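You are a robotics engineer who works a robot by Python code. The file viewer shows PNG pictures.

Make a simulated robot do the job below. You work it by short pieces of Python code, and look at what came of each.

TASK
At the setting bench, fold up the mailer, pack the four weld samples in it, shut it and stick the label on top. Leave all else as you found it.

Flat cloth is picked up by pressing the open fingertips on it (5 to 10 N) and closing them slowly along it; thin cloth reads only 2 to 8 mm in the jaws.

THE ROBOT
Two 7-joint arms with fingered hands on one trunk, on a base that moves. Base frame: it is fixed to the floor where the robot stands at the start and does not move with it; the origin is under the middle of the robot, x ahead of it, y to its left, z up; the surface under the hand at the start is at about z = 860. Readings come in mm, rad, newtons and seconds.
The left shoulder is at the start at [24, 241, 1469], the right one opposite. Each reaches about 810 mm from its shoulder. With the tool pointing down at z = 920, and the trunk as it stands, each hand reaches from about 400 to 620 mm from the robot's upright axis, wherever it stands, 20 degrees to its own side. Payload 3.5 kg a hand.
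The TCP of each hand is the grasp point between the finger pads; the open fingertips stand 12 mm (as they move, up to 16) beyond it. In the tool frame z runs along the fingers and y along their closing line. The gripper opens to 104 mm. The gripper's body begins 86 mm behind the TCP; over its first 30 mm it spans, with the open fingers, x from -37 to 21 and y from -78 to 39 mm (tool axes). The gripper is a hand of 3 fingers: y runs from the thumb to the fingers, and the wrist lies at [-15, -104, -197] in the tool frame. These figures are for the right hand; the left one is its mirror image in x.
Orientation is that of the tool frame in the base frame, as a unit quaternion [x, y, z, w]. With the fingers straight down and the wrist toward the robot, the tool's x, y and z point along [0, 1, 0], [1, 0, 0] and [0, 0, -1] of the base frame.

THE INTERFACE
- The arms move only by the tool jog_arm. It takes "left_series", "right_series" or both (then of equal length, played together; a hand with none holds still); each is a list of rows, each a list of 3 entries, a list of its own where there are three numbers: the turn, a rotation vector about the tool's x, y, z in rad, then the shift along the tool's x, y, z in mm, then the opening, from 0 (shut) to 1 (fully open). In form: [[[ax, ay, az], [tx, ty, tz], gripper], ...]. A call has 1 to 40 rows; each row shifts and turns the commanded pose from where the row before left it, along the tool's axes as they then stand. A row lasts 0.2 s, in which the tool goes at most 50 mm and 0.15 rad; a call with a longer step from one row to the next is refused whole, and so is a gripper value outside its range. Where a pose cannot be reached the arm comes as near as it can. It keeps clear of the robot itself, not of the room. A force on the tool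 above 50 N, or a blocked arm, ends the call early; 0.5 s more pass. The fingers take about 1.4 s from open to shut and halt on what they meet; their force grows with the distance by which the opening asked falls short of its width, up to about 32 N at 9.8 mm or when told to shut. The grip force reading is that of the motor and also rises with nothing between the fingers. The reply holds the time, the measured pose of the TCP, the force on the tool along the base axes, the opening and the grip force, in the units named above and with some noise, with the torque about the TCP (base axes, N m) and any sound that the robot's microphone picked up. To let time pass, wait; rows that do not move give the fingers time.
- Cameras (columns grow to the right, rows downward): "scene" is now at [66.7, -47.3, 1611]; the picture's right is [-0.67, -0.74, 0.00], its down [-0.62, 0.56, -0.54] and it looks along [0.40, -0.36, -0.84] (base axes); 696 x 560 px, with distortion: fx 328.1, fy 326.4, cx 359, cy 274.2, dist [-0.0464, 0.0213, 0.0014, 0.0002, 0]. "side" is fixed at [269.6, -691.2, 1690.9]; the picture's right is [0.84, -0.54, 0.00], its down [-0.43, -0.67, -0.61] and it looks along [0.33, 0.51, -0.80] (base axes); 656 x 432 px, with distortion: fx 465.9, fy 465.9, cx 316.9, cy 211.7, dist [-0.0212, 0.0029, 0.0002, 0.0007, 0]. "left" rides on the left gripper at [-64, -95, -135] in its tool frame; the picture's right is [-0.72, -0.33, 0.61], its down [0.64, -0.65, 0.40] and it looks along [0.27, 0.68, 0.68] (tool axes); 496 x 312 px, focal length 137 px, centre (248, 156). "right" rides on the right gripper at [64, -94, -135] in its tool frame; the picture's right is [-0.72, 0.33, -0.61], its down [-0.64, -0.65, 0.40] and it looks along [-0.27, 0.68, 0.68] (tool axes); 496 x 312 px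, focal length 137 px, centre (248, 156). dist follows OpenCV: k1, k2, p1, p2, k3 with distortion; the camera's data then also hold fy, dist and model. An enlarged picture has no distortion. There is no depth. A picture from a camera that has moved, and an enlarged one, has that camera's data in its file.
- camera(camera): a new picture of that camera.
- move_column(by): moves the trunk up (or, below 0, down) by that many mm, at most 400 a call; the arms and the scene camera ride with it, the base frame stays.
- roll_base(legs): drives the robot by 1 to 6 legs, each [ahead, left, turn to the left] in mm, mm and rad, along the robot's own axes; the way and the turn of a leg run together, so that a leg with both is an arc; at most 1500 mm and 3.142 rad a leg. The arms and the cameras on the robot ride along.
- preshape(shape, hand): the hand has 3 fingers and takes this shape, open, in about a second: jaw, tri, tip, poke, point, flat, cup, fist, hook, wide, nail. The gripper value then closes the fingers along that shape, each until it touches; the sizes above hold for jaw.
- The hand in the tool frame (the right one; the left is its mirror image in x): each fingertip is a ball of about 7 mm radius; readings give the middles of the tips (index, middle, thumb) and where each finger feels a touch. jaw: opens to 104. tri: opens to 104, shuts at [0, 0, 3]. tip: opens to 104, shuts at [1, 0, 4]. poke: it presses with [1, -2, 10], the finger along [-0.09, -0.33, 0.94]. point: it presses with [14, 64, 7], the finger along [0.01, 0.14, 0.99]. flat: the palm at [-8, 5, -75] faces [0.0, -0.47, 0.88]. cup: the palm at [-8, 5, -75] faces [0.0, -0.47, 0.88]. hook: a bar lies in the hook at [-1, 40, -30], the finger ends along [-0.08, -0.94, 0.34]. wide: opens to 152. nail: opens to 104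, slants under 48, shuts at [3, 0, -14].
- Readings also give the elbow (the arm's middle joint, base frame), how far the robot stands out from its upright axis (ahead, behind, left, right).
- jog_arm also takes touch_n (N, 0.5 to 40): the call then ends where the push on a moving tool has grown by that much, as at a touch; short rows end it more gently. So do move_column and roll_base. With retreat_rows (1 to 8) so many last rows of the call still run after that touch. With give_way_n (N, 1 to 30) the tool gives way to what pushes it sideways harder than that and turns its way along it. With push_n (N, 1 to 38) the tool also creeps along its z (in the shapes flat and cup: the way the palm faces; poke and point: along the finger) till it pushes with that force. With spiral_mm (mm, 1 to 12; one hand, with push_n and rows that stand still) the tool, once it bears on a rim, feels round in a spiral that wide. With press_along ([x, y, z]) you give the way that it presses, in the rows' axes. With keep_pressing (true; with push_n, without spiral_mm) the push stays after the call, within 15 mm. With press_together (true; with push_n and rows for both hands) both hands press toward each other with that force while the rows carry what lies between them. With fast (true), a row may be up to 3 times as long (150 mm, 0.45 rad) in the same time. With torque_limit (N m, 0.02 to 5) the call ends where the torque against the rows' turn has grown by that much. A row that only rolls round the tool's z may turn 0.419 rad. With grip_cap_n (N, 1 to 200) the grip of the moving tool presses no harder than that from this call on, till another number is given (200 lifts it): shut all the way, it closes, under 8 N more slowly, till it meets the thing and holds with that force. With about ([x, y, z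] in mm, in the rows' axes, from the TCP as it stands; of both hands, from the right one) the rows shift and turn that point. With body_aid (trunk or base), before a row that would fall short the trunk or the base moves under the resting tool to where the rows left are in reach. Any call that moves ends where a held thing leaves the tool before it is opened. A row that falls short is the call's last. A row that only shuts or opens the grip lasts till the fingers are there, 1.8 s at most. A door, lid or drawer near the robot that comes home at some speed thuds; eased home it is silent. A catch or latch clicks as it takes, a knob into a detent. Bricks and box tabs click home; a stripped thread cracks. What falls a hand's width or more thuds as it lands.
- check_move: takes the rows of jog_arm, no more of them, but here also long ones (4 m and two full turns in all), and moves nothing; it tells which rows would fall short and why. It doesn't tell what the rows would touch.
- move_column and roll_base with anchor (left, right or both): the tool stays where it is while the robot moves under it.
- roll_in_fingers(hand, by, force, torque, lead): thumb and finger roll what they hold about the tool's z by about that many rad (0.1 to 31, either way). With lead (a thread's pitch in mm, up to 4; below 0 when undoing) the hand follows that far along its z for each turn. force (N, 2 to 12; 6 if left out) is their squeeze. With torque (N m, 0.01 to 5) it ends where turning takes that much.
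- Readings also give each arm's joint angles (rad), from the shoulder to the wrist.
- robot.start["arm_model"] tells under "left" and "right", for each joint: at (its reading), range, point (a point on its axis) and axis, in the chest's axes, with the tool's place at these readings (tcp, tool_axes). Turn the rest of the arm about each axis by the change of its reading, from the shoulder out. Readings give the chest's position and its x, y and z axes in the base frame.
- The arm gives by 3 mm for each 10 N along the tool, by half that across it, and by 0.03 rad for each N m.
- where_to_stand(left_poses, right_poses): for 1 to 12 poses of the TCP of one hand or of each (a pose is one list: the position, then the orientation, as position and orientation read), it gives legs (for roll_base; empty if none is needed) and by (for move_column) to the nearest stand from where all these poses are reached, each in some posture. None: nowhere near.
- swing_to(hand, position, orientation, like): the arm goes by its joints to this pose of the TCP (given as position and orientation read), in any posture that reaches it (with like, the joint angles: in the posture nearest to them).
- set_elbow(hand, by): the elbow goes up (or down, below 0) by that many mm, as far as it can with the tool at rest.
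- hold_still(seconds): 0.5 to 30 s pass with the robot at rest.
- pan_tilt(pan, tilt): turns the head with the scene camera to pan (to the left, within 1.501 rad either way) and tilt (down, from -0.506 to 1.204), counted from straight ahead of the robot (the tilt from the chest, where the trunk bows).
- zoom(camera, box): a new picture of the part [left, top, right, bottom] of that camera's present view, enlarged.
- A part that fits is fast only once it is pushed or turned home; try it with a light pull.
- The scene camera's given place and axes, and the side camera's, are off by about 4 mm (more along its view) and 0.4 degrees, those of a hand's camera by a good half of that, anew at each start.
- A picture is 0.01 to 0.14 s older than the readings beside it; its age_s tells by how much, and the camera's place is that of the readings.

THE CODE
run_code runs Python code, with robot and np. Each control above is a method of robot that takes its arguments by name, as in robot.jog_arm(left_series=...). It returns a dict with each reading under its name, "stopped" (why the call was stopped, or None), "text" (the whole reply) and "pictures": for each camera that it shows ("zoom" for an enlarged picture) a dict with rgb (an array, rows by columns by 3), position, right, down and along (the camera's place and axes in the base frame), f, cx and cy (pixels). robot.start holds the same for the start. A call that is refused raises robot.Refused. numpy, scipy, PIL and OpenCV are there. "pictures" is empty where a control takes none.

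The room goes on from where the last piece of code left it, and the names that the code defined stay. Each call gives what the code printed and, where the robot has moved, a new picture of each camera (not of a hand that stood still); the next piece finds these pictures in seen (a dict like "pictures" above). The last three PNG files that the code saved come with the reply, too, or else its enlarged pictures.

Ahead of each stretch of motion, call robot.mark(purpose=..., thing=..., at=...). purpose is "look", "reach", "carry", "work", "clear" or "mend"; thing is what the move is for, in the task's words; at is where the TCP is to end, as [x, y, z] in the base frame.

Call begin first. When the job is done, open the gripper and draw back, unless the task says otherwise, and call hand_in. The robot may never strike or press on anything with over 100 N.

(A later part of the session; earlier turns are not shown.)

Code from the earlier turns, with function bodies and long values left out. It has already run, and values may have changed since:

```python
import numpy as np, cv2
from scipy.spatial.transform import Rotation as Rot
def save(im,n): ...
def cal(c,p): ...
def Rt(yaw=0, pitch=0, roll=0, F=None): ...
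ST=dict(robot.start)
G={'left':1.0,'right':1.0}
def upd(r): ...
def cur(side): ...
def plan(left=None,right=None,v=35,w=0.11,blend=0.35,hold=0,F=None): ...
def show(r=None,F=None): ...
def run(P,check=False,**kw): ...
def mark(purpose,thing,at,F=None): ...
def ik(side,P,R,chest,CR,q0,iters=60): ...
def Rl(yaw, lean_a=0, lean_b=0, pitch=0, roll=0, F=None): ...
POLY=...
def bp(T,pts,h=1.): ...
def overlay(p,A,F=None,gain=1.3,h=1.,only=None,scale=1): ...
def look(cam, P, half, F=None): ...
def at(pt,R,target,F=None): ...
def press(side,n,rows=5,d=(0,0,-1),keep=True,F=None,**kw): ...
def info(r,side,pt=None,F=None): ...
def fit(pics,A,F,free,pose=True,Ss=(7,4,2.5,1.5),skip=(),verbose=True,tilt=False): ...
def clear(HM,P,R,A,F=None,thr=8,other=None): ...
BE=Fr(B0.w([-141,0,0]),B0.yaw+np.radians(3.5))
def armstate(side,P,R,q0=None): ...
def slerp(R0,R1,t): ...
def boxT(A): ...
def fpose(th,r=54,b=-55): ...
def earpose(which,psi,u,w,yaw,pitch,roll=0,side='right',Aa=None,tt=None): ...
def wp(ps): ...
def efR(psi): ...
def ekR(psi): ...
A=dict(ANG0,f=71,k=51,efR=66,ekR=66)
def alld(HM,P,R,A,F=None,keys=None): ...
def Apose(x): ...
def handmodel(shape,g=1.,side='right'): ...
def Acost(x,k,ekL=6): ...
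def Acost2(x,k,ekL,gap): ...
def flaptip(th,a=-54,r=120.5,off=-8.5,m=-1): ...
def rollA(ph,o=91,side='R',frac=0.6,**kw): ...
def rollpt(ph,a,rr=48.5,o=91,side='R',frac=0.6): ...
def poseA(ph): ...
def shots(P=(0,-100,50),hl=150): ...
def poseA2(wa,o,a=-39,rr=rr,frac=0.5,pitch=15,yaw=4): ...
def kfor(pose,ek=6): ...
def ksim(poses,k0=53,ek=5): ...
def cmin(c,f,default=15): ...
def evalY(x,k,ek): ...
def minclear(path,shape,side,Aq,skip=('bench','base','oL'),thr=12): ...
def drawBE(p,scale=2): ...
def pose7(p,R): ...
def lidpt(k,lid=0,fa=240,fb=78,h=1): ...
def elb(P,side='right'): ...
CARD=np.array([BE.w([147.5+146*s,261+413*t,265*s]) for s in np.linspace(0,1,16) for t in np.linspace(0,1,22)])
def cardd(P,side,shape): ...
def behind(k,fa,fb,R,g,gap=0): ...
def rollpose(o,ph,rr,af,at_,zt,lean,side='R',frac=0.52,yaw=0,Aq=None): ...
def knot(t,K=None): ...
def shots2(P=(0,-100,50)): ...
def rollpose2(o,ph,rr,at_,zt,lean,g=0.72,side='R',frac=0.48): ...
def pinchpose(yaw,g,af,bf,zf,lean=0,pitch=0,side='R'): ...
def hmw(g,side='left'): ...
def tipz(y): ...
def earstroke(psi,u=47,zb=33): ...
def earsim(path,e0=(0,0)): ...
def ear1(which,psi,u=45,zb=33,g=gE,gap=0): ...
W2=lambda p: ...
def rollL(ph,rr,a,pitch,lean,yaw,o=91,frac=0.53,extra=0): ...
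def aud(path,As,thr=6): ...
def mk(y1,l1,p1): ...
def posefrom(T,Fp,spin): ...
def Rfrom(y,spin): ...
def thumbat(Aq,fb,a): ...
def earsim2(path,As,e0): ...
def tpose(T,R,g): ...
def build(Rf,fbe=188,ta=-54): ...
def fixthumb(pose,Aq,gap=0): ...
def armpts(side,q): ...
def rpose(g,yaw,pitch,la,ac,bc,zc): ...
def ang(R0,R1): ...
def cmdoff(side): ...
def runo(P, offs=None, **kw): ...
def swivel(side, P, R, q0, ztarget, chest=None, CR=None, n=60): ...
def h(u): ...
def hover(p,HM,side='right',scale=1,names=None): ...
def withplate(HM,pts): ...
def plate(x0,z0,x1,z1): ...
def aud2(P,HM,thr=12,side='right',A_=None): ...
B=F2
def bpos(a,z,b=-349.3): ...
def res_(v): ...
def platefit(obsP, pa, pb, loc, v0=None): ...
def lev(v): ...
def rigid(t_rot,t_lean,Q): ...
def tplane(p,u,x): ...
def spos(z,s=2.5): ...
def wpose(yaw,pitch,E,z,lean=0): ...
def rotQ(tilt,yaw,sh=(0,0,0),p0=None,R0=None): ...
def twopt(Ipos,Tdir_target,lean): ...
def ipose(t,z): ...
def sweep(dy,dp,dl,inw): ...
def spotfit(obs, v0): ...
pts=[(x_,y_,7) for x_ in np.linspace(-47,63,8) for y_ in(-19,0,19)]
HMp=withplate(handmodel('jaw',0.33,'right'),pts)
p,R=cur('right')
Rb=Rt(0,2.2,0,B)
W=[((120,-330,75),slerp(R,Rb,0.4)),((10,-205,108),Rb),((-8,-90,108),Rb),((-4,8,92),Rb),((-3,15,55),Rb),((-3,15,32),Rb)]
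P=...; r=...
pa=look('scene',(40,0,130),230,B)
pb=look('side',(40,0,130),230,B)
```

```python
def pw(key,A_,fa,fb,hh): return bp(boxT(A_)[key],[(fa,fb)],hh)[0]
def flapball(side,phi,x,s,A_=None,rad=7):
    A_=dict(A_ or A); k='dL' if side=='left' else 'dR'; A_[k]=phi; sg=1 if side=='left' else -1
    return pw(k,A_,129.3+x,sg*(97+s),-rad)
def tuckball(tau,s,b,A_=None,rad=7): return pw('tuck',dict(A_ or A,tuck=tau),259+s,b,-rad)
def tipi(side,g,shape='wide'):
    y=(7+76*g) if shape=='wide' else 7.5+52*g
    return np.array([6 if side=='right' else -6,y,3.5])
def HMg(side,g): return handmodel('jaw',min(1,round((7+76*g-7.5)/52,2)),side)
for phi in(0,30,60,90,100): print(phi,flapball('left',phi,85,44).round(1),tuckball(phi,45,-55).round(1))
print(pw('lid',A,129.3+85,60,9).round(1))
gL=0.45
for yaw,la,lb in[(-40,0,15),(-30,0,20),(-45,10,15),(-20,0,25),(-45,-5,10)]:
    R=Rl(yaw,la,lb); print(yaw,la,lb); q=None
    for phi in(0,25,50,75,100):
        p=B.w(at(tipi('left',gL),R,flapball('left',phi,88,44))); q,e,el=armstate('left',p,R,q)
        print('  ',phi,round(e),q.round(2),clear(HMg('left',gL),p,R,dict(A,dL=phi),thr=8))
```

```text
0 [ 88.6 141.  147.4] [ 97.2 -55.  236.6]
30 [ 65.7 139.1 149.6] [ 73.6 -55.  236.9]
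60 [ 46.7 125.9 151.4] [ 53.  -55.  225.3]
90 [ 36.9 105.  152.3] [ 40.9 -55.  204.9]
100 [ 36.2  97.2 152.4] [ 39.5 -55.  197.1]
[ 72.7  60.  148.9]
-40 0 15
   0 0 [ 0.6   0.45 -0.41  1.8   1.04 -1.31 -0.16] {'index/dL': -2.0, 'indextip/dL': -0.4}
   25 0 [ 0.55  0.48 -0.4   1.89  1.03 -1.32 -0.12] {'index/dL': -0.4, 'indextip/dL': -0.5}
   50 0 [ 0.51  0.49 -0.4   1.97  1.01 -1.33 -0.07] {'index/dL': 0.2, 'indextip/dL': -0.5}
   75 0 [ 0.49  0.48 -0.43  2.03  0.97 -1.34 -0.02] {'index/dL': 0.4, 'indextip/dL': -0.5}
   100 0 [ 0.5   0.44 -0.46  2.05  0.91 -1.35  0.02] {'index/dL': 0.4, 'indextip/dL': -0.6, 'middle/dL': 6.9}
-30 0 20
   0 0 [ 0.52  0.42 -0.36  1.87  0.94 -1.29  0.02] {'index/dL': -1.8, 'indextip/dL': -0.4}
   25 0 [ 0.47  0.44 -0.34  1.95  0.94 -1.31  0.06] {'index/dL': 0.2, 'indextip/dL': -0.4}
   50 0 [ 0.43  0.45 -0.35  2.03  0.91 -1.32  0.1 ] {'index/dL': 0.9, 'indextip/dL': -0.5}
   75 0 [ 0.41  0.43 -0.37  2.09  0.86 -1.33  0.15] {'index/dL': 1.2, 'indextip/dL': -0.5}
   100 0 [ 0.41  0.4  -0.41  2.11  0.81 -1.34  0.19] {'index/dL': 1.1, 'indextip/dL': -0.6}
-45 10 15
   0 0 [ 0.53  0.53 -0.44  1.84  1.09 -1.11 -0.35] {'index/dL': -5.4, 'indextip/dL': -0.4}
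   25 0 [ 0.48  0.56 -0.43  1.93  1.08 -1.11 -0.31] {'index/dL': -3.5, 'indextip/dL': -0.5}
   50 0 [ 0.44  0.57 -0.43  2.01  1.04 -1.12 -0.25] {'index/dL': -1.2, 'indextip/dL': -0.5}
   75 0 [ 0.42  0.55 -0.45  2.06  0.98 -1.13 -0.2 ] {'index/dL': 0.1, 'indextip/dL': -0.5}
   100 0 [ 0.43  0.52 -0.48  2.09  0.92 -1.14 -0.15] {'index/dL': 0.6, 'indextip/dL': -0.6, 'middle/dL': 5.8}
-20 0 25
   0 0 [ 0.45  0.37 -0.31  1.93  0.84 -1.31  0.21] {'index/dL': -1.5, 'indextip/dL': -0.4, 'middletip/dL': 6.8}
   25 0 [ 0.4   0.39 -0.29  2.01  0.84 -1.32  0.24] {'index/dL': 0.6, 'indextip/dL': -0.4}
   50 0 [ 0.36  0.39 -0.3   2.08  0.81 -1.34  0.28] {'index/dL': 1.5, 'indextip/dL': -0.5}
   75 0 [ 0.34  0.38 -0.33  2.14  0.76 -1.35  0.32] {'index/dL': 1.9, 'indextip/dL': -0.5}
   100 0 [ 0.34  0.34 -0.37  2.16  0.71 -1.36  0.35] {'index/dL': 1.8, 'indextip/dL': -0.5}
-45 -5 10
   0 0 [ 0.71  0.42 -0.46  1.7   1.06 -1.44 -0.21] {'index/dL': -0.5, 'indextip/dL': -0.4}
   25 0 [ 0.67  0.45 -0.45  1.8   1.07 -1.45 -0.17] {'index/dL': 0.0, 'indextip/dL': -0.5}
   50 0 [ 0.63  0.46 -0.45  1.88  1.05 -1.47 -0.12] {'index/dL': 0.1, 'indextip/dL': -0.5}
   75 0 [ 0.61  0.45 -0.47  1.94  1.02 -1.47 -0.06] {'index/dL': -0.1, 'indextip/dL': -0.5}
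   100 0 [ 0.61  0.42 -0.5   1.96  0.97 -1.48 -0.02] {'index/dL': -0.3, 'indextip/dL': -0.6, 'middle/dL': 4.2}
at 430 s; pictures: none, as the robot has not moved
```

```python
def Rslab(side,yaw,down=10,roll=0,F=None):
    # hand level like a handshake: tool z ahead (yawed left by yaw, tipped down), index on top
    F=F or B; sg=1 if side=='right' else -1
    z=np.array([1.,0,0]); x=np.array([0,0,sg*1.]); y=np.cross(z,x); M=np.c_[x,y,z]
    return F.R@Rot.from_euler('z',yaw,degrees=True).as_matrix()@Rot.from_euler('y',down,degrees=True).as_matrix()@Rot.from_euler('x',roll,degrees=True).as_matrix()@M
def fullarm(side,p,R,g,q0=None):
    q,e,J=ik(side,p,R,np.array(ST['chest position']),np.array(ST['chest axes']).T,q0 if q0 is not None else ST[side+'_joint angles'])
    HM=HMg(side,g); fa=np.array([J[3]+(J[5]-J[3])*t for t in np.linspace(0,1,8)]); 
    pts=np.r_[HM[0],(fa-p)@R]; rad=np.r_[HM[1],[65,60,55,50,50,50,50,50]]; nm=np.r_[HM[2],['fore']*8]
    return (pts,rad,nm),q,e,J
gS=0.1
for yaw,dn,ro in[(-25,8,0),(-30,5,0),(-25,0,0),(-25,10,20),(-25,10,-20),(-40,5,0)]:
    R=Rslab('left',yaw,dn,ro); p=B.w(at(tipi('left',gS),R,pw('lid',A,129.3+90,-50,9)))
    H,q,e,J=fullarm('left',p,R,gS,[0.1,0.3,-0.5,2.0,-0.5,-0.3,0.3])
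    print((yaw,dn,ro),B.l(p).round(0),round(e),q.round(2),'elb',B.l(J[3]).round(0),'wr',B.l(J[5]).round(0),'cam',B.l(p+R@[-64,-95,-135]).round(0),clear(H,p,R,dict(A,tuck=105,dL=52,dR=100),thr=15))
gR=0.45
for yaw,la,lb in[(30,0,-10),(45,15,-10),(45,25,0),(20,20,-20),(60,10,0)]:
    R=Rl(yaw,la,lb); print(yaw,la,lb); q=None
    for tau in(0,35,70,103):
        p=B.w(at(tipi('right',gR),R,tuckball(tau,46,-50))); H,q,e,J=fullarm('right',p,R,gR,q)
        print('  ',tau,round(e),q.round(2),'elb',BE.l(J[3]).round(0),clear(H,p,R,dict(A,tuck=tau),thr=8))
```

```text
(-25, 8, 0) [ 63. -61. 148.] 13 [ 0.03 -0.38 -0.8   1.42  1.48  0.92 -0.31] elb [-373.  117.  155.] wr [-161.  -66.  152.] cam [-90. -95. 231.] {'index/lid': 1.6, 'index/tuck': 8.3, 'indextip/lid': -0.6, 'middle/lid': 0.5, 'middletip/lid': -0.5, 'thumb/dR': -2.9, 'thumbtip/dR': 8.6, 'thumbtip/lid': 12.9}
(-30, 5, 0) [ 62. -61. 148.] 13 [-0.04 -0.38 -0.72  1.46  1.38  0.72 -0.24] elb [-391.  117.  154.] wr [-163.  -45.  142.] cam [-97. -78. 224.] {'index/lid': 1.2, 'index/tuck': 11.1, 'indextip/lid': -0.6, 'middle/lid': -0.8, 'middletip/lid': -1.4, 'thumb/dR': 0.5, 'thumbtip/dR': 9.4, 'thumbtip/lid': 14.9}
(-25, 0, 0) [ 64. -62. 148.] 5 [ 0.05 -0.38 -0.8   1.31  1.3   0.92 -0.02] elb [-365.  118.  155.] wr [-159.  -70.  130.] cam [-99. -91. 212.] {'index/lid': 1.6, 'indextip/lid': -0.6, 'middle/lid': -1.6, 'middletip/lid': -2.7, 'thumb/dR': -3.2, 'thumbtip/dR': 8.4, 'thumbtip/lid': 12.2}
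(-25, 10, 20) [ 63. -58. 144.] 5 [-0.   -0.38 -0.73  1.36  1.14  0.8  -0.32] elb [-380.  118.  154.] wr [-160.  -54.  126.] cam [-100. -105.  195.] {'index/lid': 1.6, 'index/tuck': 0.5, 'indextip/lid': -0.6, 'middle/lid': -1.4, 'middletip/lid': -2.5, 'thumb/dR': 2.4, 'thumbtip/dR': 12.9, 'thumbtip/lid': 12.1}
(-25, 10, -20) [ 63. -63. 154.] 259 [-0.55 -0.38 -0.31  1.81 -1.09 -0.11  1.73] elb [-520.  111.  187.] wr [-260.   79.   88.] cam [-71. -74. 269.] {'index/lid': 1.8, 'index/tuck': 12.3, 'indextip/lid': -0.6, 'middle/lid': 3.7, 'middletip/lid': 2.4, 'thumb/dR': -3.4, 'thumb/tuck': 3.5, 'thumbtip/dR': 7.7, 'thumbtip/lid': 12.6}
(-40, 5, 0) [ 61. -59. 148.] 122 [-0.3  -0.38 -0.33  1.65  0.12  0.04  0.66] elb [-456.  118.  160.] wr [-190.   63.   90.] cam [-99. -49. 224.] {'index/lid': 0.3, 'index/tuck': 9.9, 'indextip/lid': -0.6, 'middle/lid': -2.5, 'middletip/lid': -1.5, 'palm/tuck': 11.4, 'thumb/dR': 7.4, 'thumbtip/dR': 11.8}
30 0 -10
   0 0 [ 0.65  0.31 -0.27  2.16  0.65 -1.8   0.32] elb [ -55. -297.  201.] {'index/tuck': -0.6, 'indextip/tuck': -0.4}
   35 0 [ 0.6   0.31 -0.27  2.27  0.65 -1.85  0.36] elb [ -67. -299.  193.] {'index/tuck': 3.4, 'indextip/tuck': -0.4, 'middletip/tuck': 5.5}
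   70 0 [ 0.51  0.33 -0.28  2.35  0.62 -1.83  0.38] elb [ -89. -304.  179.] {'index/tuck': 5.9, 'indextip/tuck': -0.5, 'middle/tuck': 7.5, 'middletip/tuck': 0.5}
   103 0 [ 0.42  0.35 -0.29  2.37  0.58 -1.76  0.36] elb [-114. -309.  168.] {'index/tuck': 6.1, 'indextip/tuck': -0.5, 'middle/tuck': 1.1, 'middletip/tuck': -4.6}
45 15 -10
   0 0 [ 0.58  0.62 -0.39  2.22  0.8  -1.33  0.12] elb [ -89. -379.  221.] {'index/tuck': -4.2, 'indextip/tuck': -0.4}
   35 0 [ 0.52  0.64 -0.38  2.33  0.77 -1.35  0.18] elb [-102. -386.  216.] {'index/tuck': 1.7, 'indextip/tuck': -0.4}
   70 0 [ 0.42  0.66 -0.38  2.4   0.72 -1.33  0.2 ] elb [-125. -391.  207.] {'index/tuck': 5.0, 'indextip/tuck': -0.4, 'middletip/tuck': 5.4}
   103 0 [ 0.33  0.67 -0.39  2.41  0.66 -1.25  0.18] elb [-147. -394.  199.] {'index/tuck': 6.3, 'indextip/tuck': -0.5, 'middle/tuck': 5.2, 'middletip/tuck': -1.5}
45 25 0
   0 0 [ 0.59  0.59 -0.52  2.33  0.48 -1.41  0.14] elb [ -85. -369.  216.] {'index/tuck': -6.7, 'indextip/tuck': -0.4}
   35 0 [ 0.54  0.6  -0.52  2.43  0.45 -1.46  0.18] elb [ -96. -373.  211.] {'index/tuck': 0.5, 'indextip/tuck': -0.4}
   70 3 [ 0.45  0.62 -0.55  2.49  0.38 -1.44  0.21] elb [-117. -378.  202.] {'index/tuck': 4.2, 'indextip/tuck': -0.4}
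   103 2 [ 0.36  0.64 -0.57  2.49  0.3  -1.36  0.21] elb [-140. -383.  194.] {'index/tuck': 6.1, 'indextip/tuck': -0.5, 'middletip/tuck': 2.7}
20 20 -20
   0 0 [ 0.37  0.54 -0.38  2.36  0.4  -1.24  0.57] elb [-132. -360.  183.] {'index/tuck': -5.0, 'indextip/tuck': -0.4, 'middle/tuck': 7.4, 'middletip/tuck': 7.4}
   35 0 [ 0.3   0.55 -0.39  2.46  0.36 -1.28  0.6 ] elb [-149. -363.  178.] {'index/tuck': 1.2, 'indextip/tuck': -0.4, 'middletip/tuck': 4.3}
   70 10 [ 0.19  0.56 -0.4   2.49  0.28 -1.23  0.61] elb [-177. -367.  171.] {'index/tuck': 4.6, 'indextip/tuck': -0.4, 'middle/tuck': 6.3, 'middletip/tuck': -0.4}
   103 3 [ 0.09  0.56 -0.41  2.49  0.22 -1.14  0.61] elb [-203. -369.  168.] {'index/tuck': 6.0, 'indextip/tuck': -0.5, 'middle/tuck': 1.7, 'middletip/tuck': -5.0}
60 10 0
   0 0 [ 0.78  0.52 -0.42  2.05  0.95 -1.6  -0.15] elb [ -41. -352.  242.] {'index/tuck': -3.4, 'indextip/tuck': -0.5}
   35 0 [ 0.73  0.54 -0.41  2.17  0.94 -1.63 -0.09] elb [ -53. -359.  236.] {'index/tuck': 2.0, 'indextip/tuck': -0.5}
   70 0 [ 0.65  0.57 -0.41  2.26  0.91 -1.61 -0.06] elb [ -71. -365.  224.] {'index/tuck': 5.2, 'indextip/tuck': -0.5, 'middletip/tuck': 7.7}
   103 0 [ 0.56  0.58 -0.42  2.28  0.86 -1.55 -0.08] elb [ -91. -370.  212.] {'index/tuck': 6.3, 'indextip/tuck': -0.5, 'middle/tuck': 5.7, 'middletip/tuck': -0.4}
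at 430 s; pictures: none, as the robot has not moved
```

```python
def supportpose(side,R,g,x,b,gap=0.5,A_=None):
    # place the hand so that its foremost finger part stands gap in front of the lid at (x,b)
    A_=A_ or A; T=boxT(A_)['lid']; n=T[:3,2]; HM=HMg(side,g); loc=HM[0]@(B.R.T@R).T
    d=loc@n-HM[1]; i=np.argmin(d)
    c=pw('lid',A_,129.3+x,b,2+gap+HM[1][i]); return B.w(c-loc[i]),HM[2][i],HM[0][i].round(0)
res=[]
for bb in(-45,-15):
  for yaw in(-40,-55,-70):
    for dn in(5,15,25):
      for ro in(0,25,50):
        R=Rslab('left',yaw,dn,ro); p,nm,pt=supportpose('left',R,gS,85,bb)
        best=None
        for q0 in([0.1,0.3,-0.5,2.0,0.5,-0.8,0.3],[0.2,0.6,-0.8,1.8,1.2,-0.6,-1.0],[0.2,0.3,-0.8,1.8,-0.5,-0.6,1.0]):
            H,q,e,J=fullarm('left',p,R,gS,q0)
            if best is None or e<best[2]-0.5: best=(H,q,e,J)
        H,q,e,J=best; c=clear(H,p,R,dict(A,tuck=105,dL=52,dR=100),thr=12); c={k:v for k,v in c.items() if not k.endswith('/lid')}
        if e<3 and min(list(c.values())+[99])>3: print(bb,(yaw,dn,ro),nm,pt,round(e),q.round(2),'elb',B.l(J[3]).round(0),'wr',B.l(J[5]).round(0),'cam',B.l(p+R@[-64,-95,-135]).round(0),c)
```

```text
at 430 s; pictures: none, as the robot has not moved
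```

```python
for bb in(-40,10):
  for yaw in(-35,-50,-65):
    for dn in(5,20):
      for ro in(0,35):
        R=Rslab('left',yaw,dn,ro); p,nm,pt=supportpose('left',R,gS,85,bb)
        best=None
        for q0 in([0.1,0.3,-0.5,2.0,0.5,-0.8,0.3],[0.2,0.6,-0.8,1.8,1.2,-0.6,-1.0],[0.2,0.3,-0.8,1.8,-0.5,-0.6,1.0],[0.2,0.2,-1.0,1.5,-1.3,-0.6,2.0]):
            H,q,e,J=fullarm('left',p,R,gS,q0)
            if best is None or e<best[2]-0.5: best=(H,q,e,J)
        H,q,e,J=best; c=clear(H,p,R,dict(A,tuck=105,dL=52,dR=100),thr=6); c={k:v for k,v in c.items() if not k.endswith('/lid')}
        print(bb,(yaw,dn,ro),nm,round(e),q.round(1),'elb',B.l(J[3]).round(0),'wr',B.l(J[5]).round(0),c)
print(B.l(ST['chest position']), np.round(np.array(ST['chest axes'])@B.R,2))
```

```text
-40 (-35, 5, 0) middletip 0 [-0.1 -0.4 -0.7  1.6  1.5  0.5 -0.4] elb [-404.  116.  155.] wr [-161.  -22.  162.] {'index/tuck': -1.4}
-40 (-35, 5, 35) middletip 0 [ 0.3 -0.  -1.1  1.4 -1.8 -0.9  2.9] elb [-322.  219.  135.] wr [-152.    1.   95.] {'index/tuck': -7.1, 'middle/tuck': 5.2}
-40 (-35, 20, 0) indextip 0 [-0.1 -0.4 -0.7  1.7 -1.2 -0.8  2.2] elb [-395.  116.  155.] wr [-157.  -25.  198.] {'index/tuck': -3.1, 'palm/tuck': 5.7}
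-40 (-35, 20, 35) middletip 0 [ 0.2 -0.1 -1.   1.6 -1.4 -0.8  2.3] elb [-343.  213.  131.] wr [-158.    4.  150.] {'index/tuck': -9.9, 'middle/tuck': -9.9}
-40 (-50, 5, 0) middle 0 [ 0.1 -0.1 -0.8  1.7 -1.1 -0.5  2.5] elb [-365.  201.  130.] wr [-153.   21.  162.] {'index/tuck': -1.6, 'palm/tuck': -1.0}
-40 (-50, 5, 35) middle 0 [ 0.1 -0.1 -0.7  1.4  0.5  0.4  0.4] elb [-367.  196.  131.] wr [-137.   43.   87.] {'collar/f': 0.2, 'index/tuck': 0.3}
-40 (-50, 20, 0) middle 0 [-0.1 -0.4 -0.6  1.8 -0.7 -0.6  1.6] elb [-400.  118.  154.] wr [-146.   14.  211.] {'index/tuck': -9.8, 'middle/tuck': 0.1, 'palm/tuck': -2.1, 'thumb/dR': 5.2, 'thumbtip/dR': 6.0}
-40 (-50, 20, 35) middle 0 [-0.1 -0.3 -0.5  1.7  0.2 -0.   0.4] elb [-404.  150.  141.] wr [-143.   50.  140.] {'index/tuck': -10.6, 'middle/tuck': -4.0, 'palm/tuck': 0.4}
-40 (-65, 5, 0) middle 0 [-0.1 -0.4 -0.5  1.7  0.5 -0.3  0.6] elb [-403.  126.  150.] wr [-135.   47.  161.] {'index/dR': 3.7, 'index/tuck': 1.1, 'indextip/dR': -1.4, 'middle/dR': 4.7, 'middletip/dR': -0.3, 'palm/tuck': -6.5, 'thumb/dR': -2.0, 'thumbtip/dR': -0.0}
-40 (-65, 5, 35) middle 0 [ 0.4  0.1 -1.1  1.4  0.9  0.5  0.4] elb [-295.  267.  143.] wr [-112.   66.   76.] {'collar/f': -8.9, 'fore/efL': 5.9, 'fore/f': -10.2, 'index/dR': 2.2, 'indextip/dR': -2.4, 'middletip/dR': 4.0, 'thumb/dR': -8.2, 'thumbtip/dR': -5.5, 'wrist/efL': 5.8, 'wrist/f': -10.5}
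-40 (-65, 20, 0) middle 0 [-0.1 -0.4 -0.5  1.8 -0.1 -0.6  1. ] elb [-394.  121.  152.] wr [-131.   39.  203.] {'index/dR': 1.5, 'index/tuck': -8.2, 'indextip/dR': -3.4, 'middletip/dR': 1.3, 'palm/tuck': -11.6, 'thumb/dR': -1.2, 'thumbtip/dR': 0.7}
-40 (-65, 20, 35) middle 0 [ 0.1  0.  -0.7  1.6  0.6 -0.   0.3] elb [-350.  234.  129.] wr [-118.   78.  123.] {'index/dR': 3.9, 'index/tuck': 0.8, 'indextip/dR': -0.1, 'palm/tuck': -0.6, 'thumb/dR': 0.0, 'thumbtip/dR': -4.5}
10 (-35, 5, 0) middletip 0 [-0.1 -0.2 -0.7  1.7  1.8  0.6 -0.5] elb [-404.  165.  136.] wr [-161.   28.  163.] {'index/tuck': -1.4}
10 (-35, 5, 35) middletip 0 [-0.1 -0.3 -0.5  1.5  0.3  0.4  0.4] elb [-410.  148.  142.] wr [-152.   50.   95.] {'index/tuck': -7.1, 'middle/tuck': 5.2}
10 (-35, 20, 0) indextip 0 [-0.2 -0.4 -0.6  1.8 -1.1 -0.6  2. ] elb [-418.  116.  155.] wr [-157.   25.  198.] {'index/tuck': -3.1, 'palm/tuck': 5.7}
10 (-35, 20, 35) middletip 0 [ 0.2  0.1 -0.9  1.8 -1.3 -0.7  2.2] elb [-353.  254.  128.] wr [-158.   54.  150.] {'index/tuck': -9.9, 'middle/tuck': -9.9}
10 (-50, 5, 0) middle 0 [ 0.2  0.2 -0.9  1.8  2.2  0.7 -0.5] elb [-342.  276.  131.] wr [-153.   71.  162.] {'index/tuck': -1.6, 'palm/tuck': -1.0}
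10 (-50, 5, 35) middle 0 [ 0.1  0.  -0.7  1.5  0.6  0.4  0.4] elb [-371.  241.  126.] wr [-137.   93.   87.] {'collar/f': 0.2, 'index/tuck': 0.3}
10 (-50, 20, 0) middle 0 [-0.1 -0.4 -0.5  1.9 -0.4 -0.6  1.3] elb [-415.  119.  154.] wr [-146.   64.  211.] {'index/tuck': -9.8, 'middle/tuck': 0.1, 'palm/tuck': -2.1}
10 (-50, 20, 35) middle 0 [-0.1 -0.1 -0.5  1.8  0.3 -0.1  0.4] elb [-408.  191.  130.] wr [-143.  100.  140.] {'index/tuck': -10.6, 'middle/tuck': -4.0, 'palm/tuck': 0.4}
10 (-65, 5, 0) middle 0 [-0.1 -0.3 -0.4  1.8  0.6 -0.4  0.7] elb [-407.  159.  138.] wr [-135.   97.  161.] {'index/tuck': 1.1, 'palm/tuck': -6.5}
10 (-65, 5, 35) middle 0 [ 0.4  0.3 -1.1  1.5  1.   0.5  0.5] elb [-294.  315.  151.] wr [-112.  116.   76.] {'collar/efL': -1.8, 'collar/f': -8.9, 'collar/iL': -6.1, 'collar/oL': -2.2, 'collar/sL': -6.1, 'fore/efL': -7.8, 'fore/f': -8.6, 'fore/iL': 0.8, 'fore/oL': -4.9, 'fore/sL': -0.8, 'wrist/efL': -8.1, 'wrist/f': -9.0, 'wrist/iL': 0.4, 'wrist/oL': -5.3, 'wrist/sL': -1.2}
10 (-65, 20, 0) middle 0 [-0.1 -0.4 -0.4  1.9  0.2 -0.7  0.8] elb [-404.  127.  150.] wr [-131.   89.  203.] {'index/tuck': -8.2, 'palm/tuck': -11.6}
10 (-65, 20, 35) middle 0 [ 0.2  0.2 -0.7  1.7  0.8 -0.   0.3] elb [-351.  282.  130.] wr [-118.  128.  123.] {'index/tuck': 0.8, 'palm/tuck': -0.6}
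[-387.232     5.4068  429.4   ] [[ 0.99  0.12 -0.07]
 [-0.12  0.99  0.  ]
 [ 0.07  0.01  1.  ]]
at 430 s; pictures: none, as the robot has not moved
```

```python
def aud3(P,As=None,thr=8,every=1):
    n=len(next(iter(P.values()))); qs={s_:ST[s_+'_joint angles'] for s_ in('left','right')}
    for i in range(n):
        st={}
        for s_ in('left','right'):
            p,R,g=P[s_][i] if s_ in P else (*cur(s_),G[s_])
            H,q,e,J=fullarm(s_,p,R,g,qs[s_]); qs[s_]=q; st[s_]=(H,p,R,q,e,J)
        if i%every and i!=n-1: continue
        A_=As[i] if isinstance(As,list) else (As or A); out=[]
        for s_ in P:
            H,p,R,q,e,J=st[s_]; o=st['right' if s_=='left' else 'left']
            c=clear(H,p,R,A_,thr=thr,other=(o[0],o[1],o[2]) if s_==list(P)[0] else None)
            pts=p+H[0]@R.T; cd=(np.linalg.norm(pts[:,None]-CARD[None],axis=2).min(1)-H[1]).min()
            if cd<40: c['card']=round(cd)
            if s_=='right' and (BE.l(J[3])[1]<-415 or BE.l(J[5])[1]<-450): c['wall']=(round(BE.l(J[3])[1]),round(BE.l(J[5])[1]))
            out.append(f"{s_[0]} {B.l(p).round(0)} e{round(e)} q4 {q[3]:.2f} q6 {q[5]:.2f} {c}")
        print(i,' | '.join(out))
RL1=Rl(-28,0,32); gL=0.45; tL=tipi('left',gL)
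b0=flapball('left',0,68,45)
W=[(at(tL,RL1,(50,205,b0[2]+4)),slerp(cur('left')[1],RL1,0.8),gL),(at(tL,RL1,(108,180,b0[2])),RL1,gL),(at(tL,RL1,b0+[13,4,-1]),RL1,gL),(at(tL,RL1,b0+[3,0,0]),RL1,gL)]
Pa=plan(left=W,v=28)
phis=[4,12,22,33,44,55,66,77,87,95,100]
Pb={'left':[(B.w(at(tL,RL1,flapball('left',f_,68,45))),RL1,gL) for f_ in phis]}
aud3(Pa,thr=12); aud3(Pb,[dict(A,dL=f_) for f_ in phis],thr=8)
```

```text
0 l [-75. 297. 135.] e0 q4 2.46 q6 -1.60 {}
1 l [-60. 286. 134.] e0 q4 2.40 q6 -1.53 {}
2 l [-43. 273. 131.] e0 q4 2.32 q6 -1.44 {}
3 l [-26. 260. 129.] e0 q4 2.23 q6 -1.37 {}
4 l [ -9. 247. 127.] e0 q4 2.13 q6 -1.30 {}
5 l [  9. 234. 125.] e0 q4 2.02 q6 -1.25 {}
6 l [ 32. 221. 123.] e0 q4 1.89 q6 -1.21 {}
7 l [ 57. 210. 122.] e0 q4 1.75 q6 -1.19 {'card': 30}
8 l [ 72. 192. 120.] e0 q4 1.67 q6 -1.17 {'card': 30}
9 l [ 67. 170. 119.] e0 q4 1.71 q6 -1.16 {}
10 l [ 56. 165. 120.] e0 q4 1.77 q6 -1.16 {'index/dL': 0.9, 'indextip/dL': 2.6, 'middletip/dL': 11.7}
0 l [ 50. 165. 121.] e0 q4 1.79 q6 -1.13 {'index/dL': -1.1, 'indextip/dL': -0.4}
1 l [ 44. 165. 121.] e0 q4 1.82 q6 -1.13 {'index/dL': 0.2, 'indextip/dL': -0.4}
2 l [ 36. 164. 122.] e0 q4 1.85 q6 -1.13 {'index/dL': 0.7, 'indextip/dL': -0.4}
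3 l [ 28. 162. 123.] e0 q4 1.89 q6 -1.13 {'index/dL': 1.3, 'indextip/dL': -0.4}
4 l [ 20. 158. 124.] e0 q4 1.93 q6 -1.13 {'index/dL': 1.7, 'indextip/dL': -0.5}
5 l [ 13. 152. 124.] e0 q4 1.96 q6 -1.13 {'index/dL': 2.1, 'indextip/dL': -0.5}
6 l [  8. 145. 125.] e0 q4 1.99 q6 -1.13 {'index/dL': 2.4, 'indextip/dL': -0.5}
7 l [  4. 138. 125.] e0 q4 2.01 q6 -1.13 {'index/dL': 2.6, 'indextip/dL': -0.5}
8 l [  1. 130. 125.] e0 q4 2.02 q6 -1.13 {'index/dL': 2.6, 'indextip/dL': -0.5}
9 l [  0. 124. 125.] e0 q4 2.03 q6 -1.13 {'index/dL': 2.5, 'indextip/dL': -0.5}
10 l [ -0. 120. 125.] e0 q4 2.03 q6 -1.14 {'index/dL': 2.5, 'indextip/dL': -0.6}
at 430 s; pictures: none, as the robot has not moved
```

```python
mark('reach','mailer: left dust flap',W[-1][0],B)
p,R=cur('right'); P=dict(Pa); n=len(Pa['left']); P['right']=[(p,R,0.34)]*n
r=run(P,grip_cap_n=200); show(r); info(r,'right'); info(r,'left')
mark('work','mailer: hold it down',B.l(cur('right')[0]),B)
r=press('right',6,rows=4); info(r,'right')
pa=look('scene',(40,40,110),190,B); pb=look('side',(40,40,110),190,B)
save(overlay(pa,A,only=['dL','lid','k','f']),'a.png'); save(overlay(pb,A,only=['dL','lid','k','f']),'b.png')
```

```text
right_touch: [-, [-15.7, 32.2, 11.9], -]
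left [ 56.3 165.6 120.5] F [0.2 0.2 0.4] w 66.7 gf 0.1 elb [-293.  364.  171.] q [ 0.4   0.39 -0.26  1.76  1.1  -1.16 -0.11]
right [-1.9 15.7 21.4] F [ 0.3 -1.2  0.5] w 51.3 gf 0.0 elb [-264. -223.  135.] q [ 0.26  0.07 -0.82  1.89 -0.37 -1.55  0.89]
right tips [[31.6, 21.2, 19.1], [31.4, 5.2, 18.5], [-35.8, 15.3, 17.8]] touch [None, [-15.7, 32.2, 11.9], None] meanF None 
left tips [[89.1, 142.1, 130.3], [98.3, 155.4, 121.8], [19.7, 181.4, 107.0]] touch None meanF None 
   left_mean force: [0.21, -0.07, -0.2]
   right_mean force: [-0.55, 0.15, 3.41]
   right_touch: [-, [-7.9, 32.3, 12.1], -]
left [ 56.  165.8 120.5] F [0.9 0.7 0.3] w 66.7 gf 0.0 elb [-293.  364.  171.] q [ 0.4   0.39 -0.26  1.76  1.1  -1.16 -0.11]
right [-1.7 16.2 18.9] F [-0.2  1.3  6.2] w 51.3 gf 0.1 elb [-266. -221.  136.] q [ 0.25  0.07 -0.82  1.88 -0.38 -1.53  0.9 ]
right tips [[31.7, 21.8, 16.8], [31.6, 5.8, 16.2], [-35.7, 15.7, 15.1]] touch [None, [-7.9, 32.3, 12.1], None] meanF [-0.57 -0.05  3.41]
at 434 s; pictures: scene, right, left, side, a.png, b.png
```

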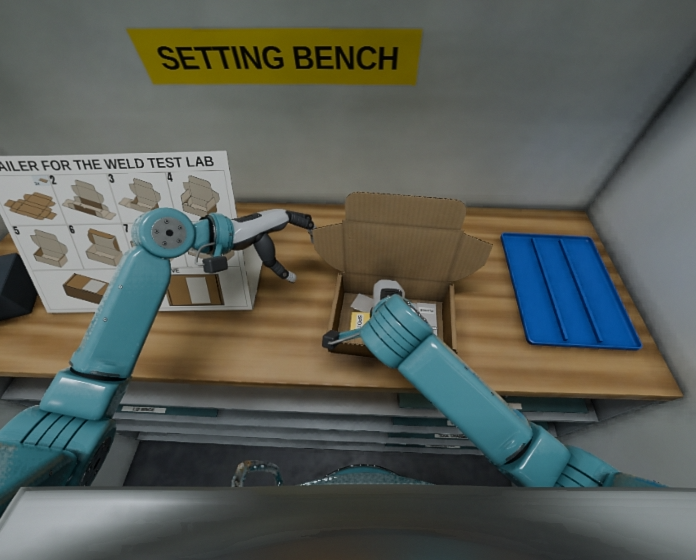

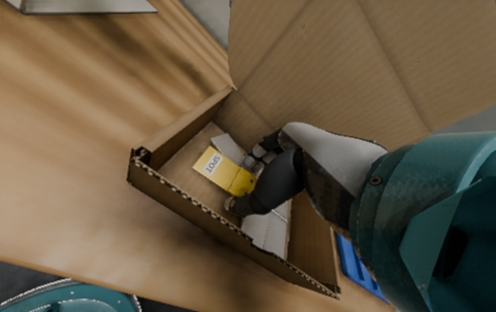

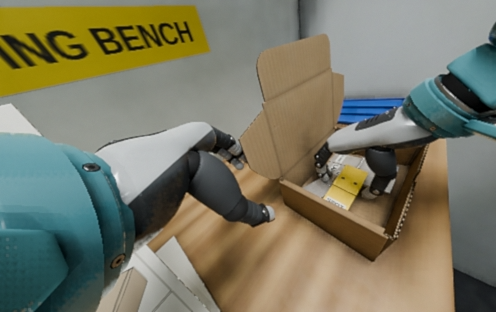

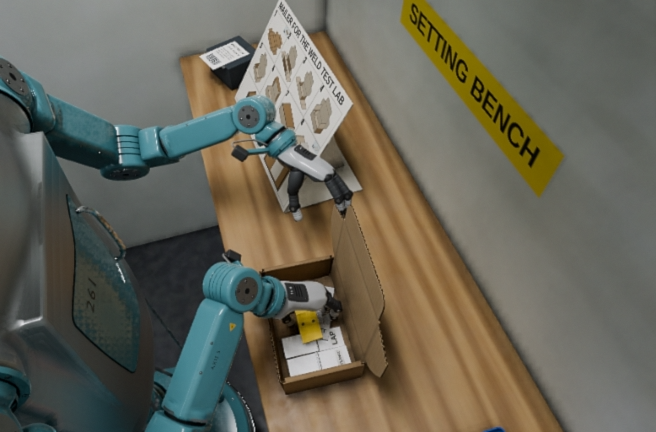

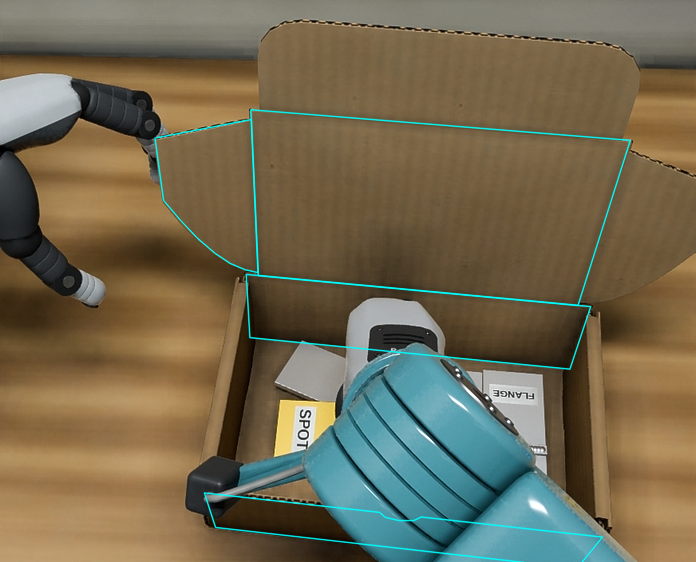

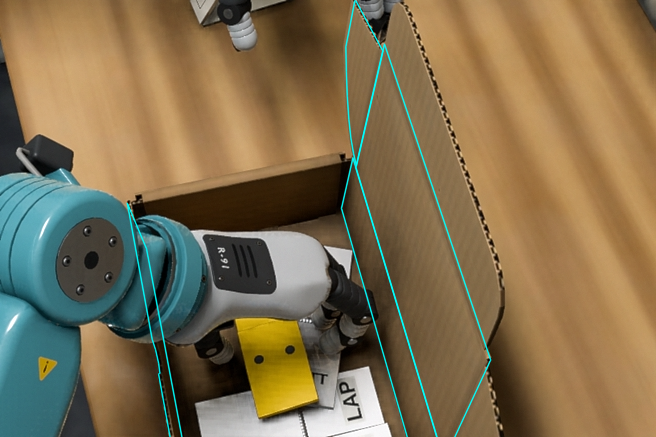

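```python
mark('work','mailer: left dust flap',B.l(Pb['left'][-1][0]),B)
r=run({'left':Pb['left'][:6]}); show(r); info(r,'left')
pa=look('scene',(40,40,110),190,B); pb=look('side',(40,40,130),210,B)
A1,B1=fit([pa,pb],dict(A,dL=50,lid=5),B,['dL','lid','k'],True,(9,5,3,2))
save(overlay(pa,A1,B1,only=['dL','lid','k','f']),'a.png'); save(overlay(pb,A1,B1,only=['dL','lid','k','f']),'b.png'); print(B.l(B1.o),np.degrees(B1.yaw-B.yaw))
```

```text
left_touch: [[-8.9, 36.6, 5.6], -, -]
   right_touch: [[10.4, 35.1, 12.0], [-8.8, 33.8, 12.2], -]
left [ 14.4 151.8 123.6] F [ 1.6  1.7 -0.2] w 68.4 gf 0.0 elb [-326.  364.  158.] q [ 0.27  0.4  -0.23  1.96  1.04 -1.18 -0.02]
right [-1.8 16.  18.7] F [-0.8 -0.9  6.3] w 52.4 gf 0.1 elb [-266. -221.  136.] q [ 0.25  0.07 -0.82  1.88 -0.38 -1.53  0.9 ]
left tips [[47.4, 128.4, 133.4], [56.5, 141.9, 124.9], [-22.3, 167.4, 110.2]] touch [[-8.9, 36.6, 5.6], None, None] meanF None 
fit n 105 med 0.77 pose in B0 [-23.2  -8.2] yaw -1.54 {'dL': 53.0, 'lid': 30.3, 'k': 65.0}
[-0.2612  2.5094  0.    ] -0.10161727402404491
at 436 s; pictures: scene, left, side, a.png, b.png
```

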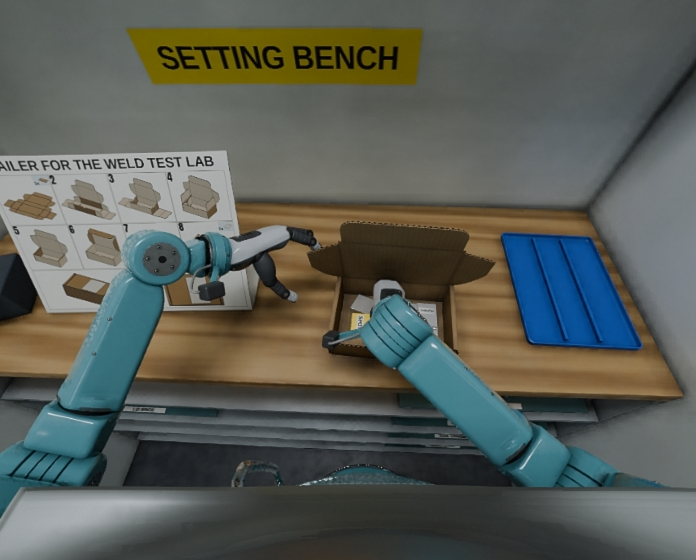

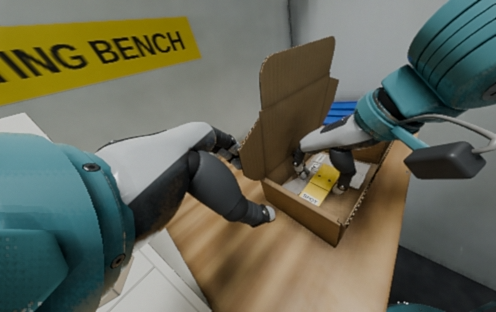

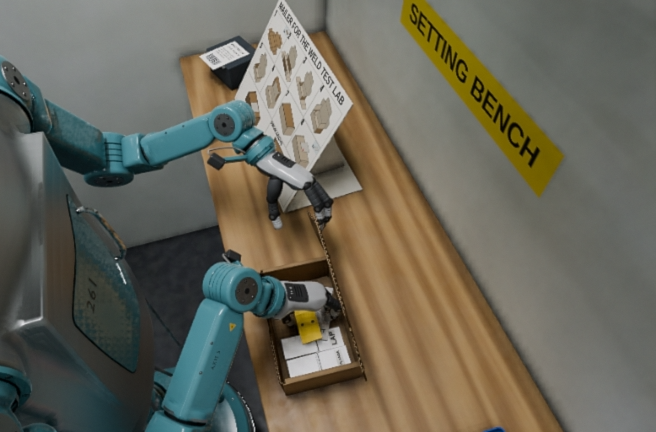

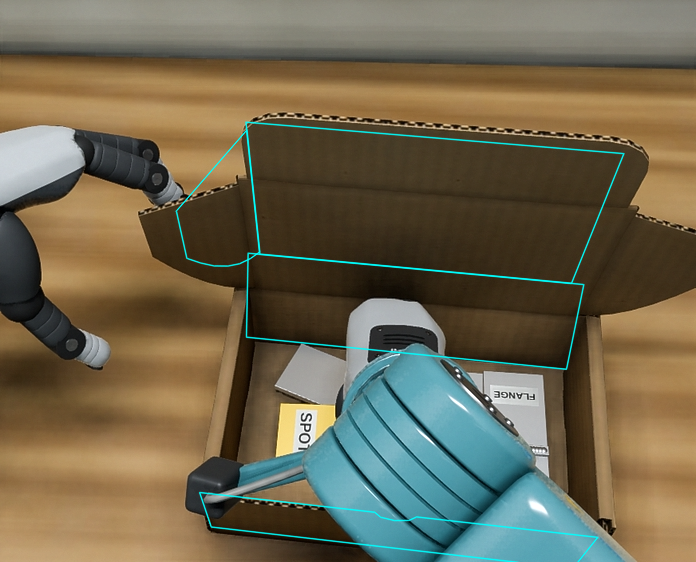

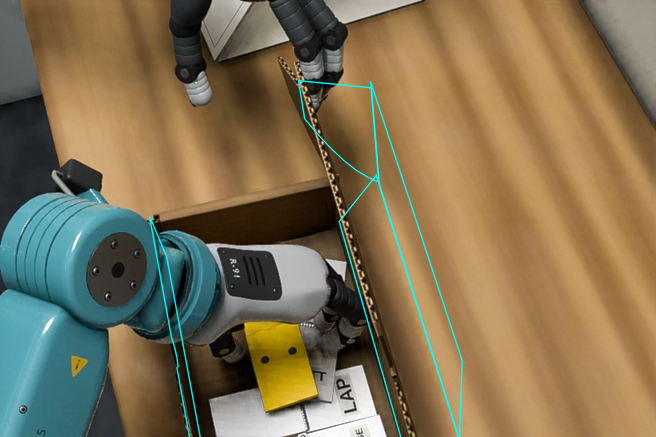

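```python
for k0,l0,d0 in[(88,18,20),(91,14,20)]:
    A1,B1=fit([pa,pb],dict(A,dL=d0,lid=l0,k=k0),B,['dL','lid','k'],False,(7,4,3,2))
save(overlay(pa,A1,B1,only=['dL','dR','tuck','lid','k']),'a.png'); save(overlay(pb,A1,B1,only=['dL','lid','k','tuck']),'b.png')
pl=robot.zoom(camera='left',box=[200,20,420,200])['pictures']['zoom']; q=cal('left',pl); save(overlay(q,A1,B1,only=['dL','lid','k','tuck','sL']),'c.png')
print(clear(HMg('right',0.34),*cur('right'),A1,thr=10)); print(clear(HMg('left',gL),*cur('left'),A1,thr=10))
r=upd(robot.hold_still(seconds=0.5)); info(r,'left'); info(r,'right')
```

```text
fit n 95 med 0.52 pose in B0 [-23.  -10.7] yaw -1.44 {'dL': -9.8, 'lid': 7.0, 'k': 93.5}
fit n 104 med 0.48 pose in B0 [-23.  -10.7] yaw -1.44 {'dL': 12.8, 'lid': 13.0, 'k': 89.0}
{'indextip/base': 7.4, 'indextip/bench': 9.4, 'middle/k': 9.1, 'middletip/base': 6.9, 'middletip/bench': 8.9, 'thumb/base': 9.6, 'thumbtip/base': 5.0, 'thumbtip/bench': 7.0}
{'index/dL': -3.4, 'indextip/dL': -5.9, 'middle/dL': 7.4, 'middletip/dL': 2.8}
left tips [[47.5, 128.3, 133.4], [56.6, 141.7, 124.9], [-22.3, 167.2, 110.2]] touch [[-8.7, 36.6, 4.7], None, None] meanF [ 2.51  1.97 -0.1 ] 
right tips [[32.4, 22.8, 16.3], [32.6, 5.4, 16.6], [-35.7, 15.6, 14.9]] touch [[10.8, 35.3, 11.8], [-8.8, 32.6, 11.7], None] meanF [-0.94 -0.49  5.93]
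at 437 s; pictures: scene, side, a.png, b.png, c.png
```

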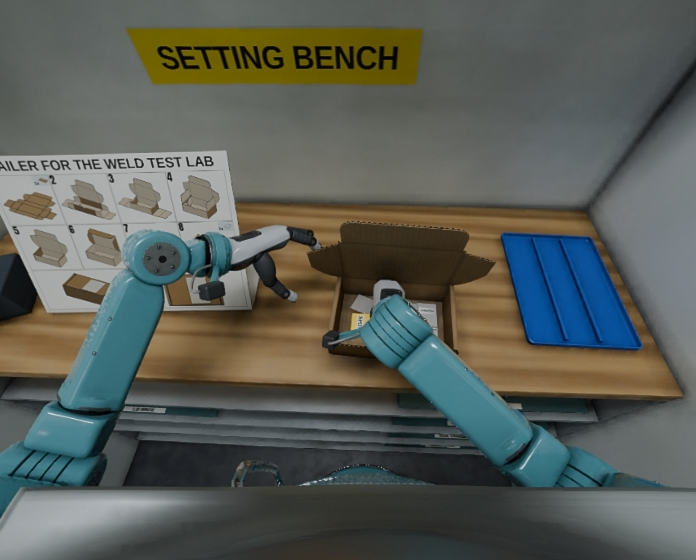

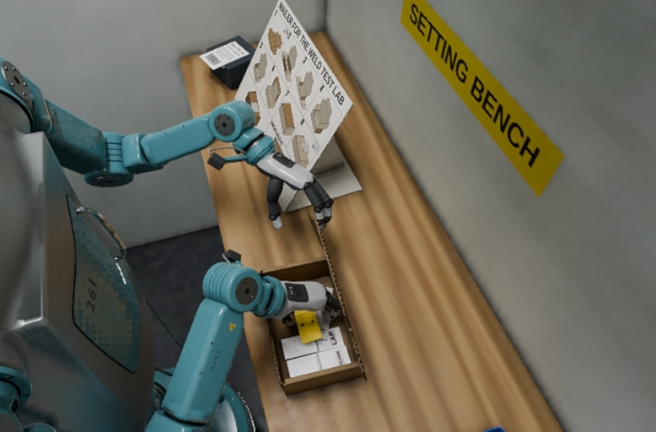

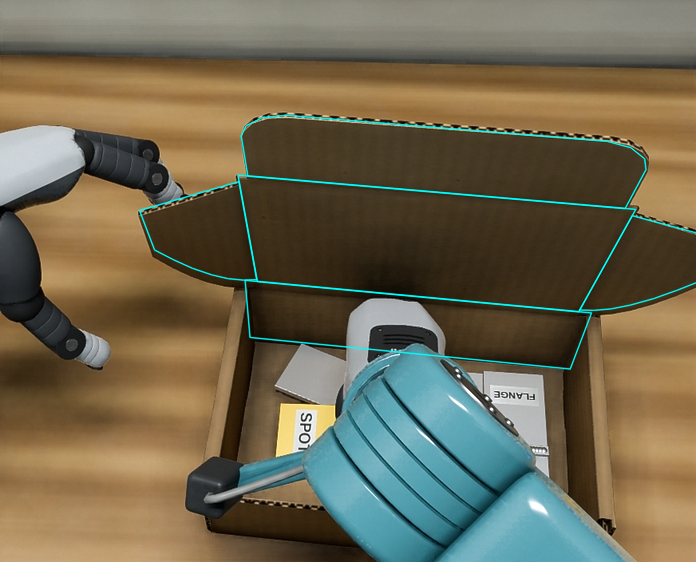

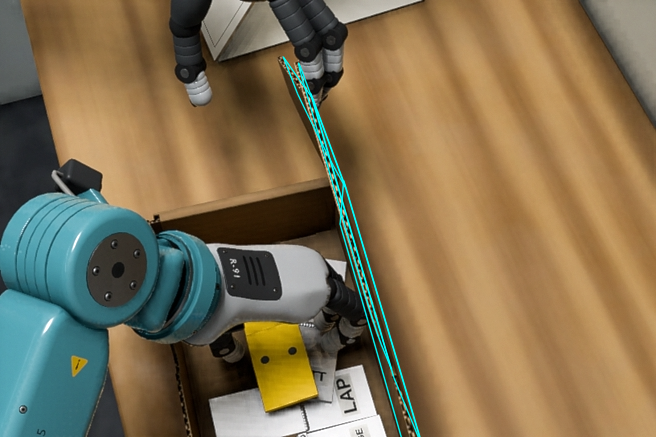

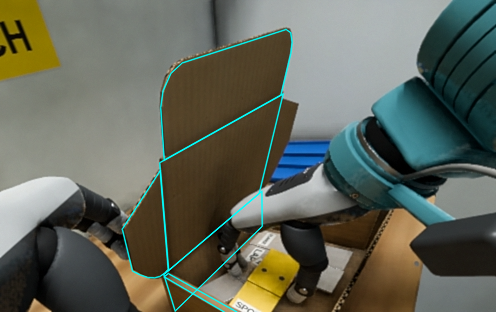

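```python
pts=[(44,130.5,127),(40,128,123.5),(35.5,123,123),(32,116,123),(30,108,123),(29.5,101,123),(30,96,123)]
for q_ in pts: print(np.hypot(q_[0]-78,q_[1]-97).round(1),end=' ')
Pb={'left':[(B.w(at(tL,RL1,q_)),RL1,gL) for q_ in pts]}
aud3(Pb,dict(A,dL=100),thr=-20)
r=run({'left':Pb['left'][:4]+[Pb['left'][3]]*2}); show(r); info(r,'left')
pa=look('scene',(40,40,110),190,B); pb=look('side',(40,40,130),210,B)
A1,B1=fit([pa,pb],dict(A,dL=62,lid=5,k=90),B,['dL','lid','k'],False,(7,4,3,2))
save(overlay(pa,A1,B1,only=['dL','lid','k','f']),'a.png'); save(overlay(pb,A1,B1,only=['dL','lid','k','f']),'b.png')
```

```text
47.7 49.0 49.8 49.8 49.2 48.7 48.0 0 l [ 10. 153. 117.] e0 q4 1.96 q6 -1.16 {}
1 l [  6. 151. 113.] e0 q4 1.97 q6 -1.15 {}
2 l [  2. 146. 113.] e0 q4 1.99 q6 -1.15 {}
3 l [ -2. 139. 113.] e0 q4 2.01 q6 -1.15 {}
4 l [ -4. 131. 113.] e0 q4 2.02 q6 -1.15 {}
5 l [ -4. 124. 113.] e0 q4 2.02 q6 -1.15 {}
6 l [ -4. 119. 113.] e0 q4 2.02 q6 -1.15 {}
   left_mean force: [3.77, 3.37, 1.92]
   left_touch: [[-9.1, 40.0, 9.1], -, -]
   right_mean force: [-2.85, -0.78, 5.44]
   right_touch: [-, [-8.8, 32.6, 12.5], -]
left [ -1.5 140.6 115.3] F [2.9 3.8 1.7] w 68.3 gf 0.1 elb [-342.  365.  153.] q [ 0.21  0.39 -0.24  2.01  1.01 -1.14 -0.02]
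right [-1.  13.6 20.4] F [-1.7 -2.2  6.6] w 52.2 gf 0.1 elb [-269. -223.  134.] q [ 0.25  0.07 -0.82  1.88 -0.39 -1.53  0.9 ]
left tips [[31.8, 118.7, 124.4], [40.5, 130.6, 117.2], [-38.1, 156.3, 101.4]] touch [[-9.1, 40.0, 9.1], None, None] meanF [2.4  4.45 1.92] 
fit n 103 med 0.75 pose in B0 [-23.  -10.7] yaw -1.44 {'dL': 61.5, 'lid': -2.7, 'k': 96.1}
at 438 s; pictures: scene, left, side, a.png, b.png
```

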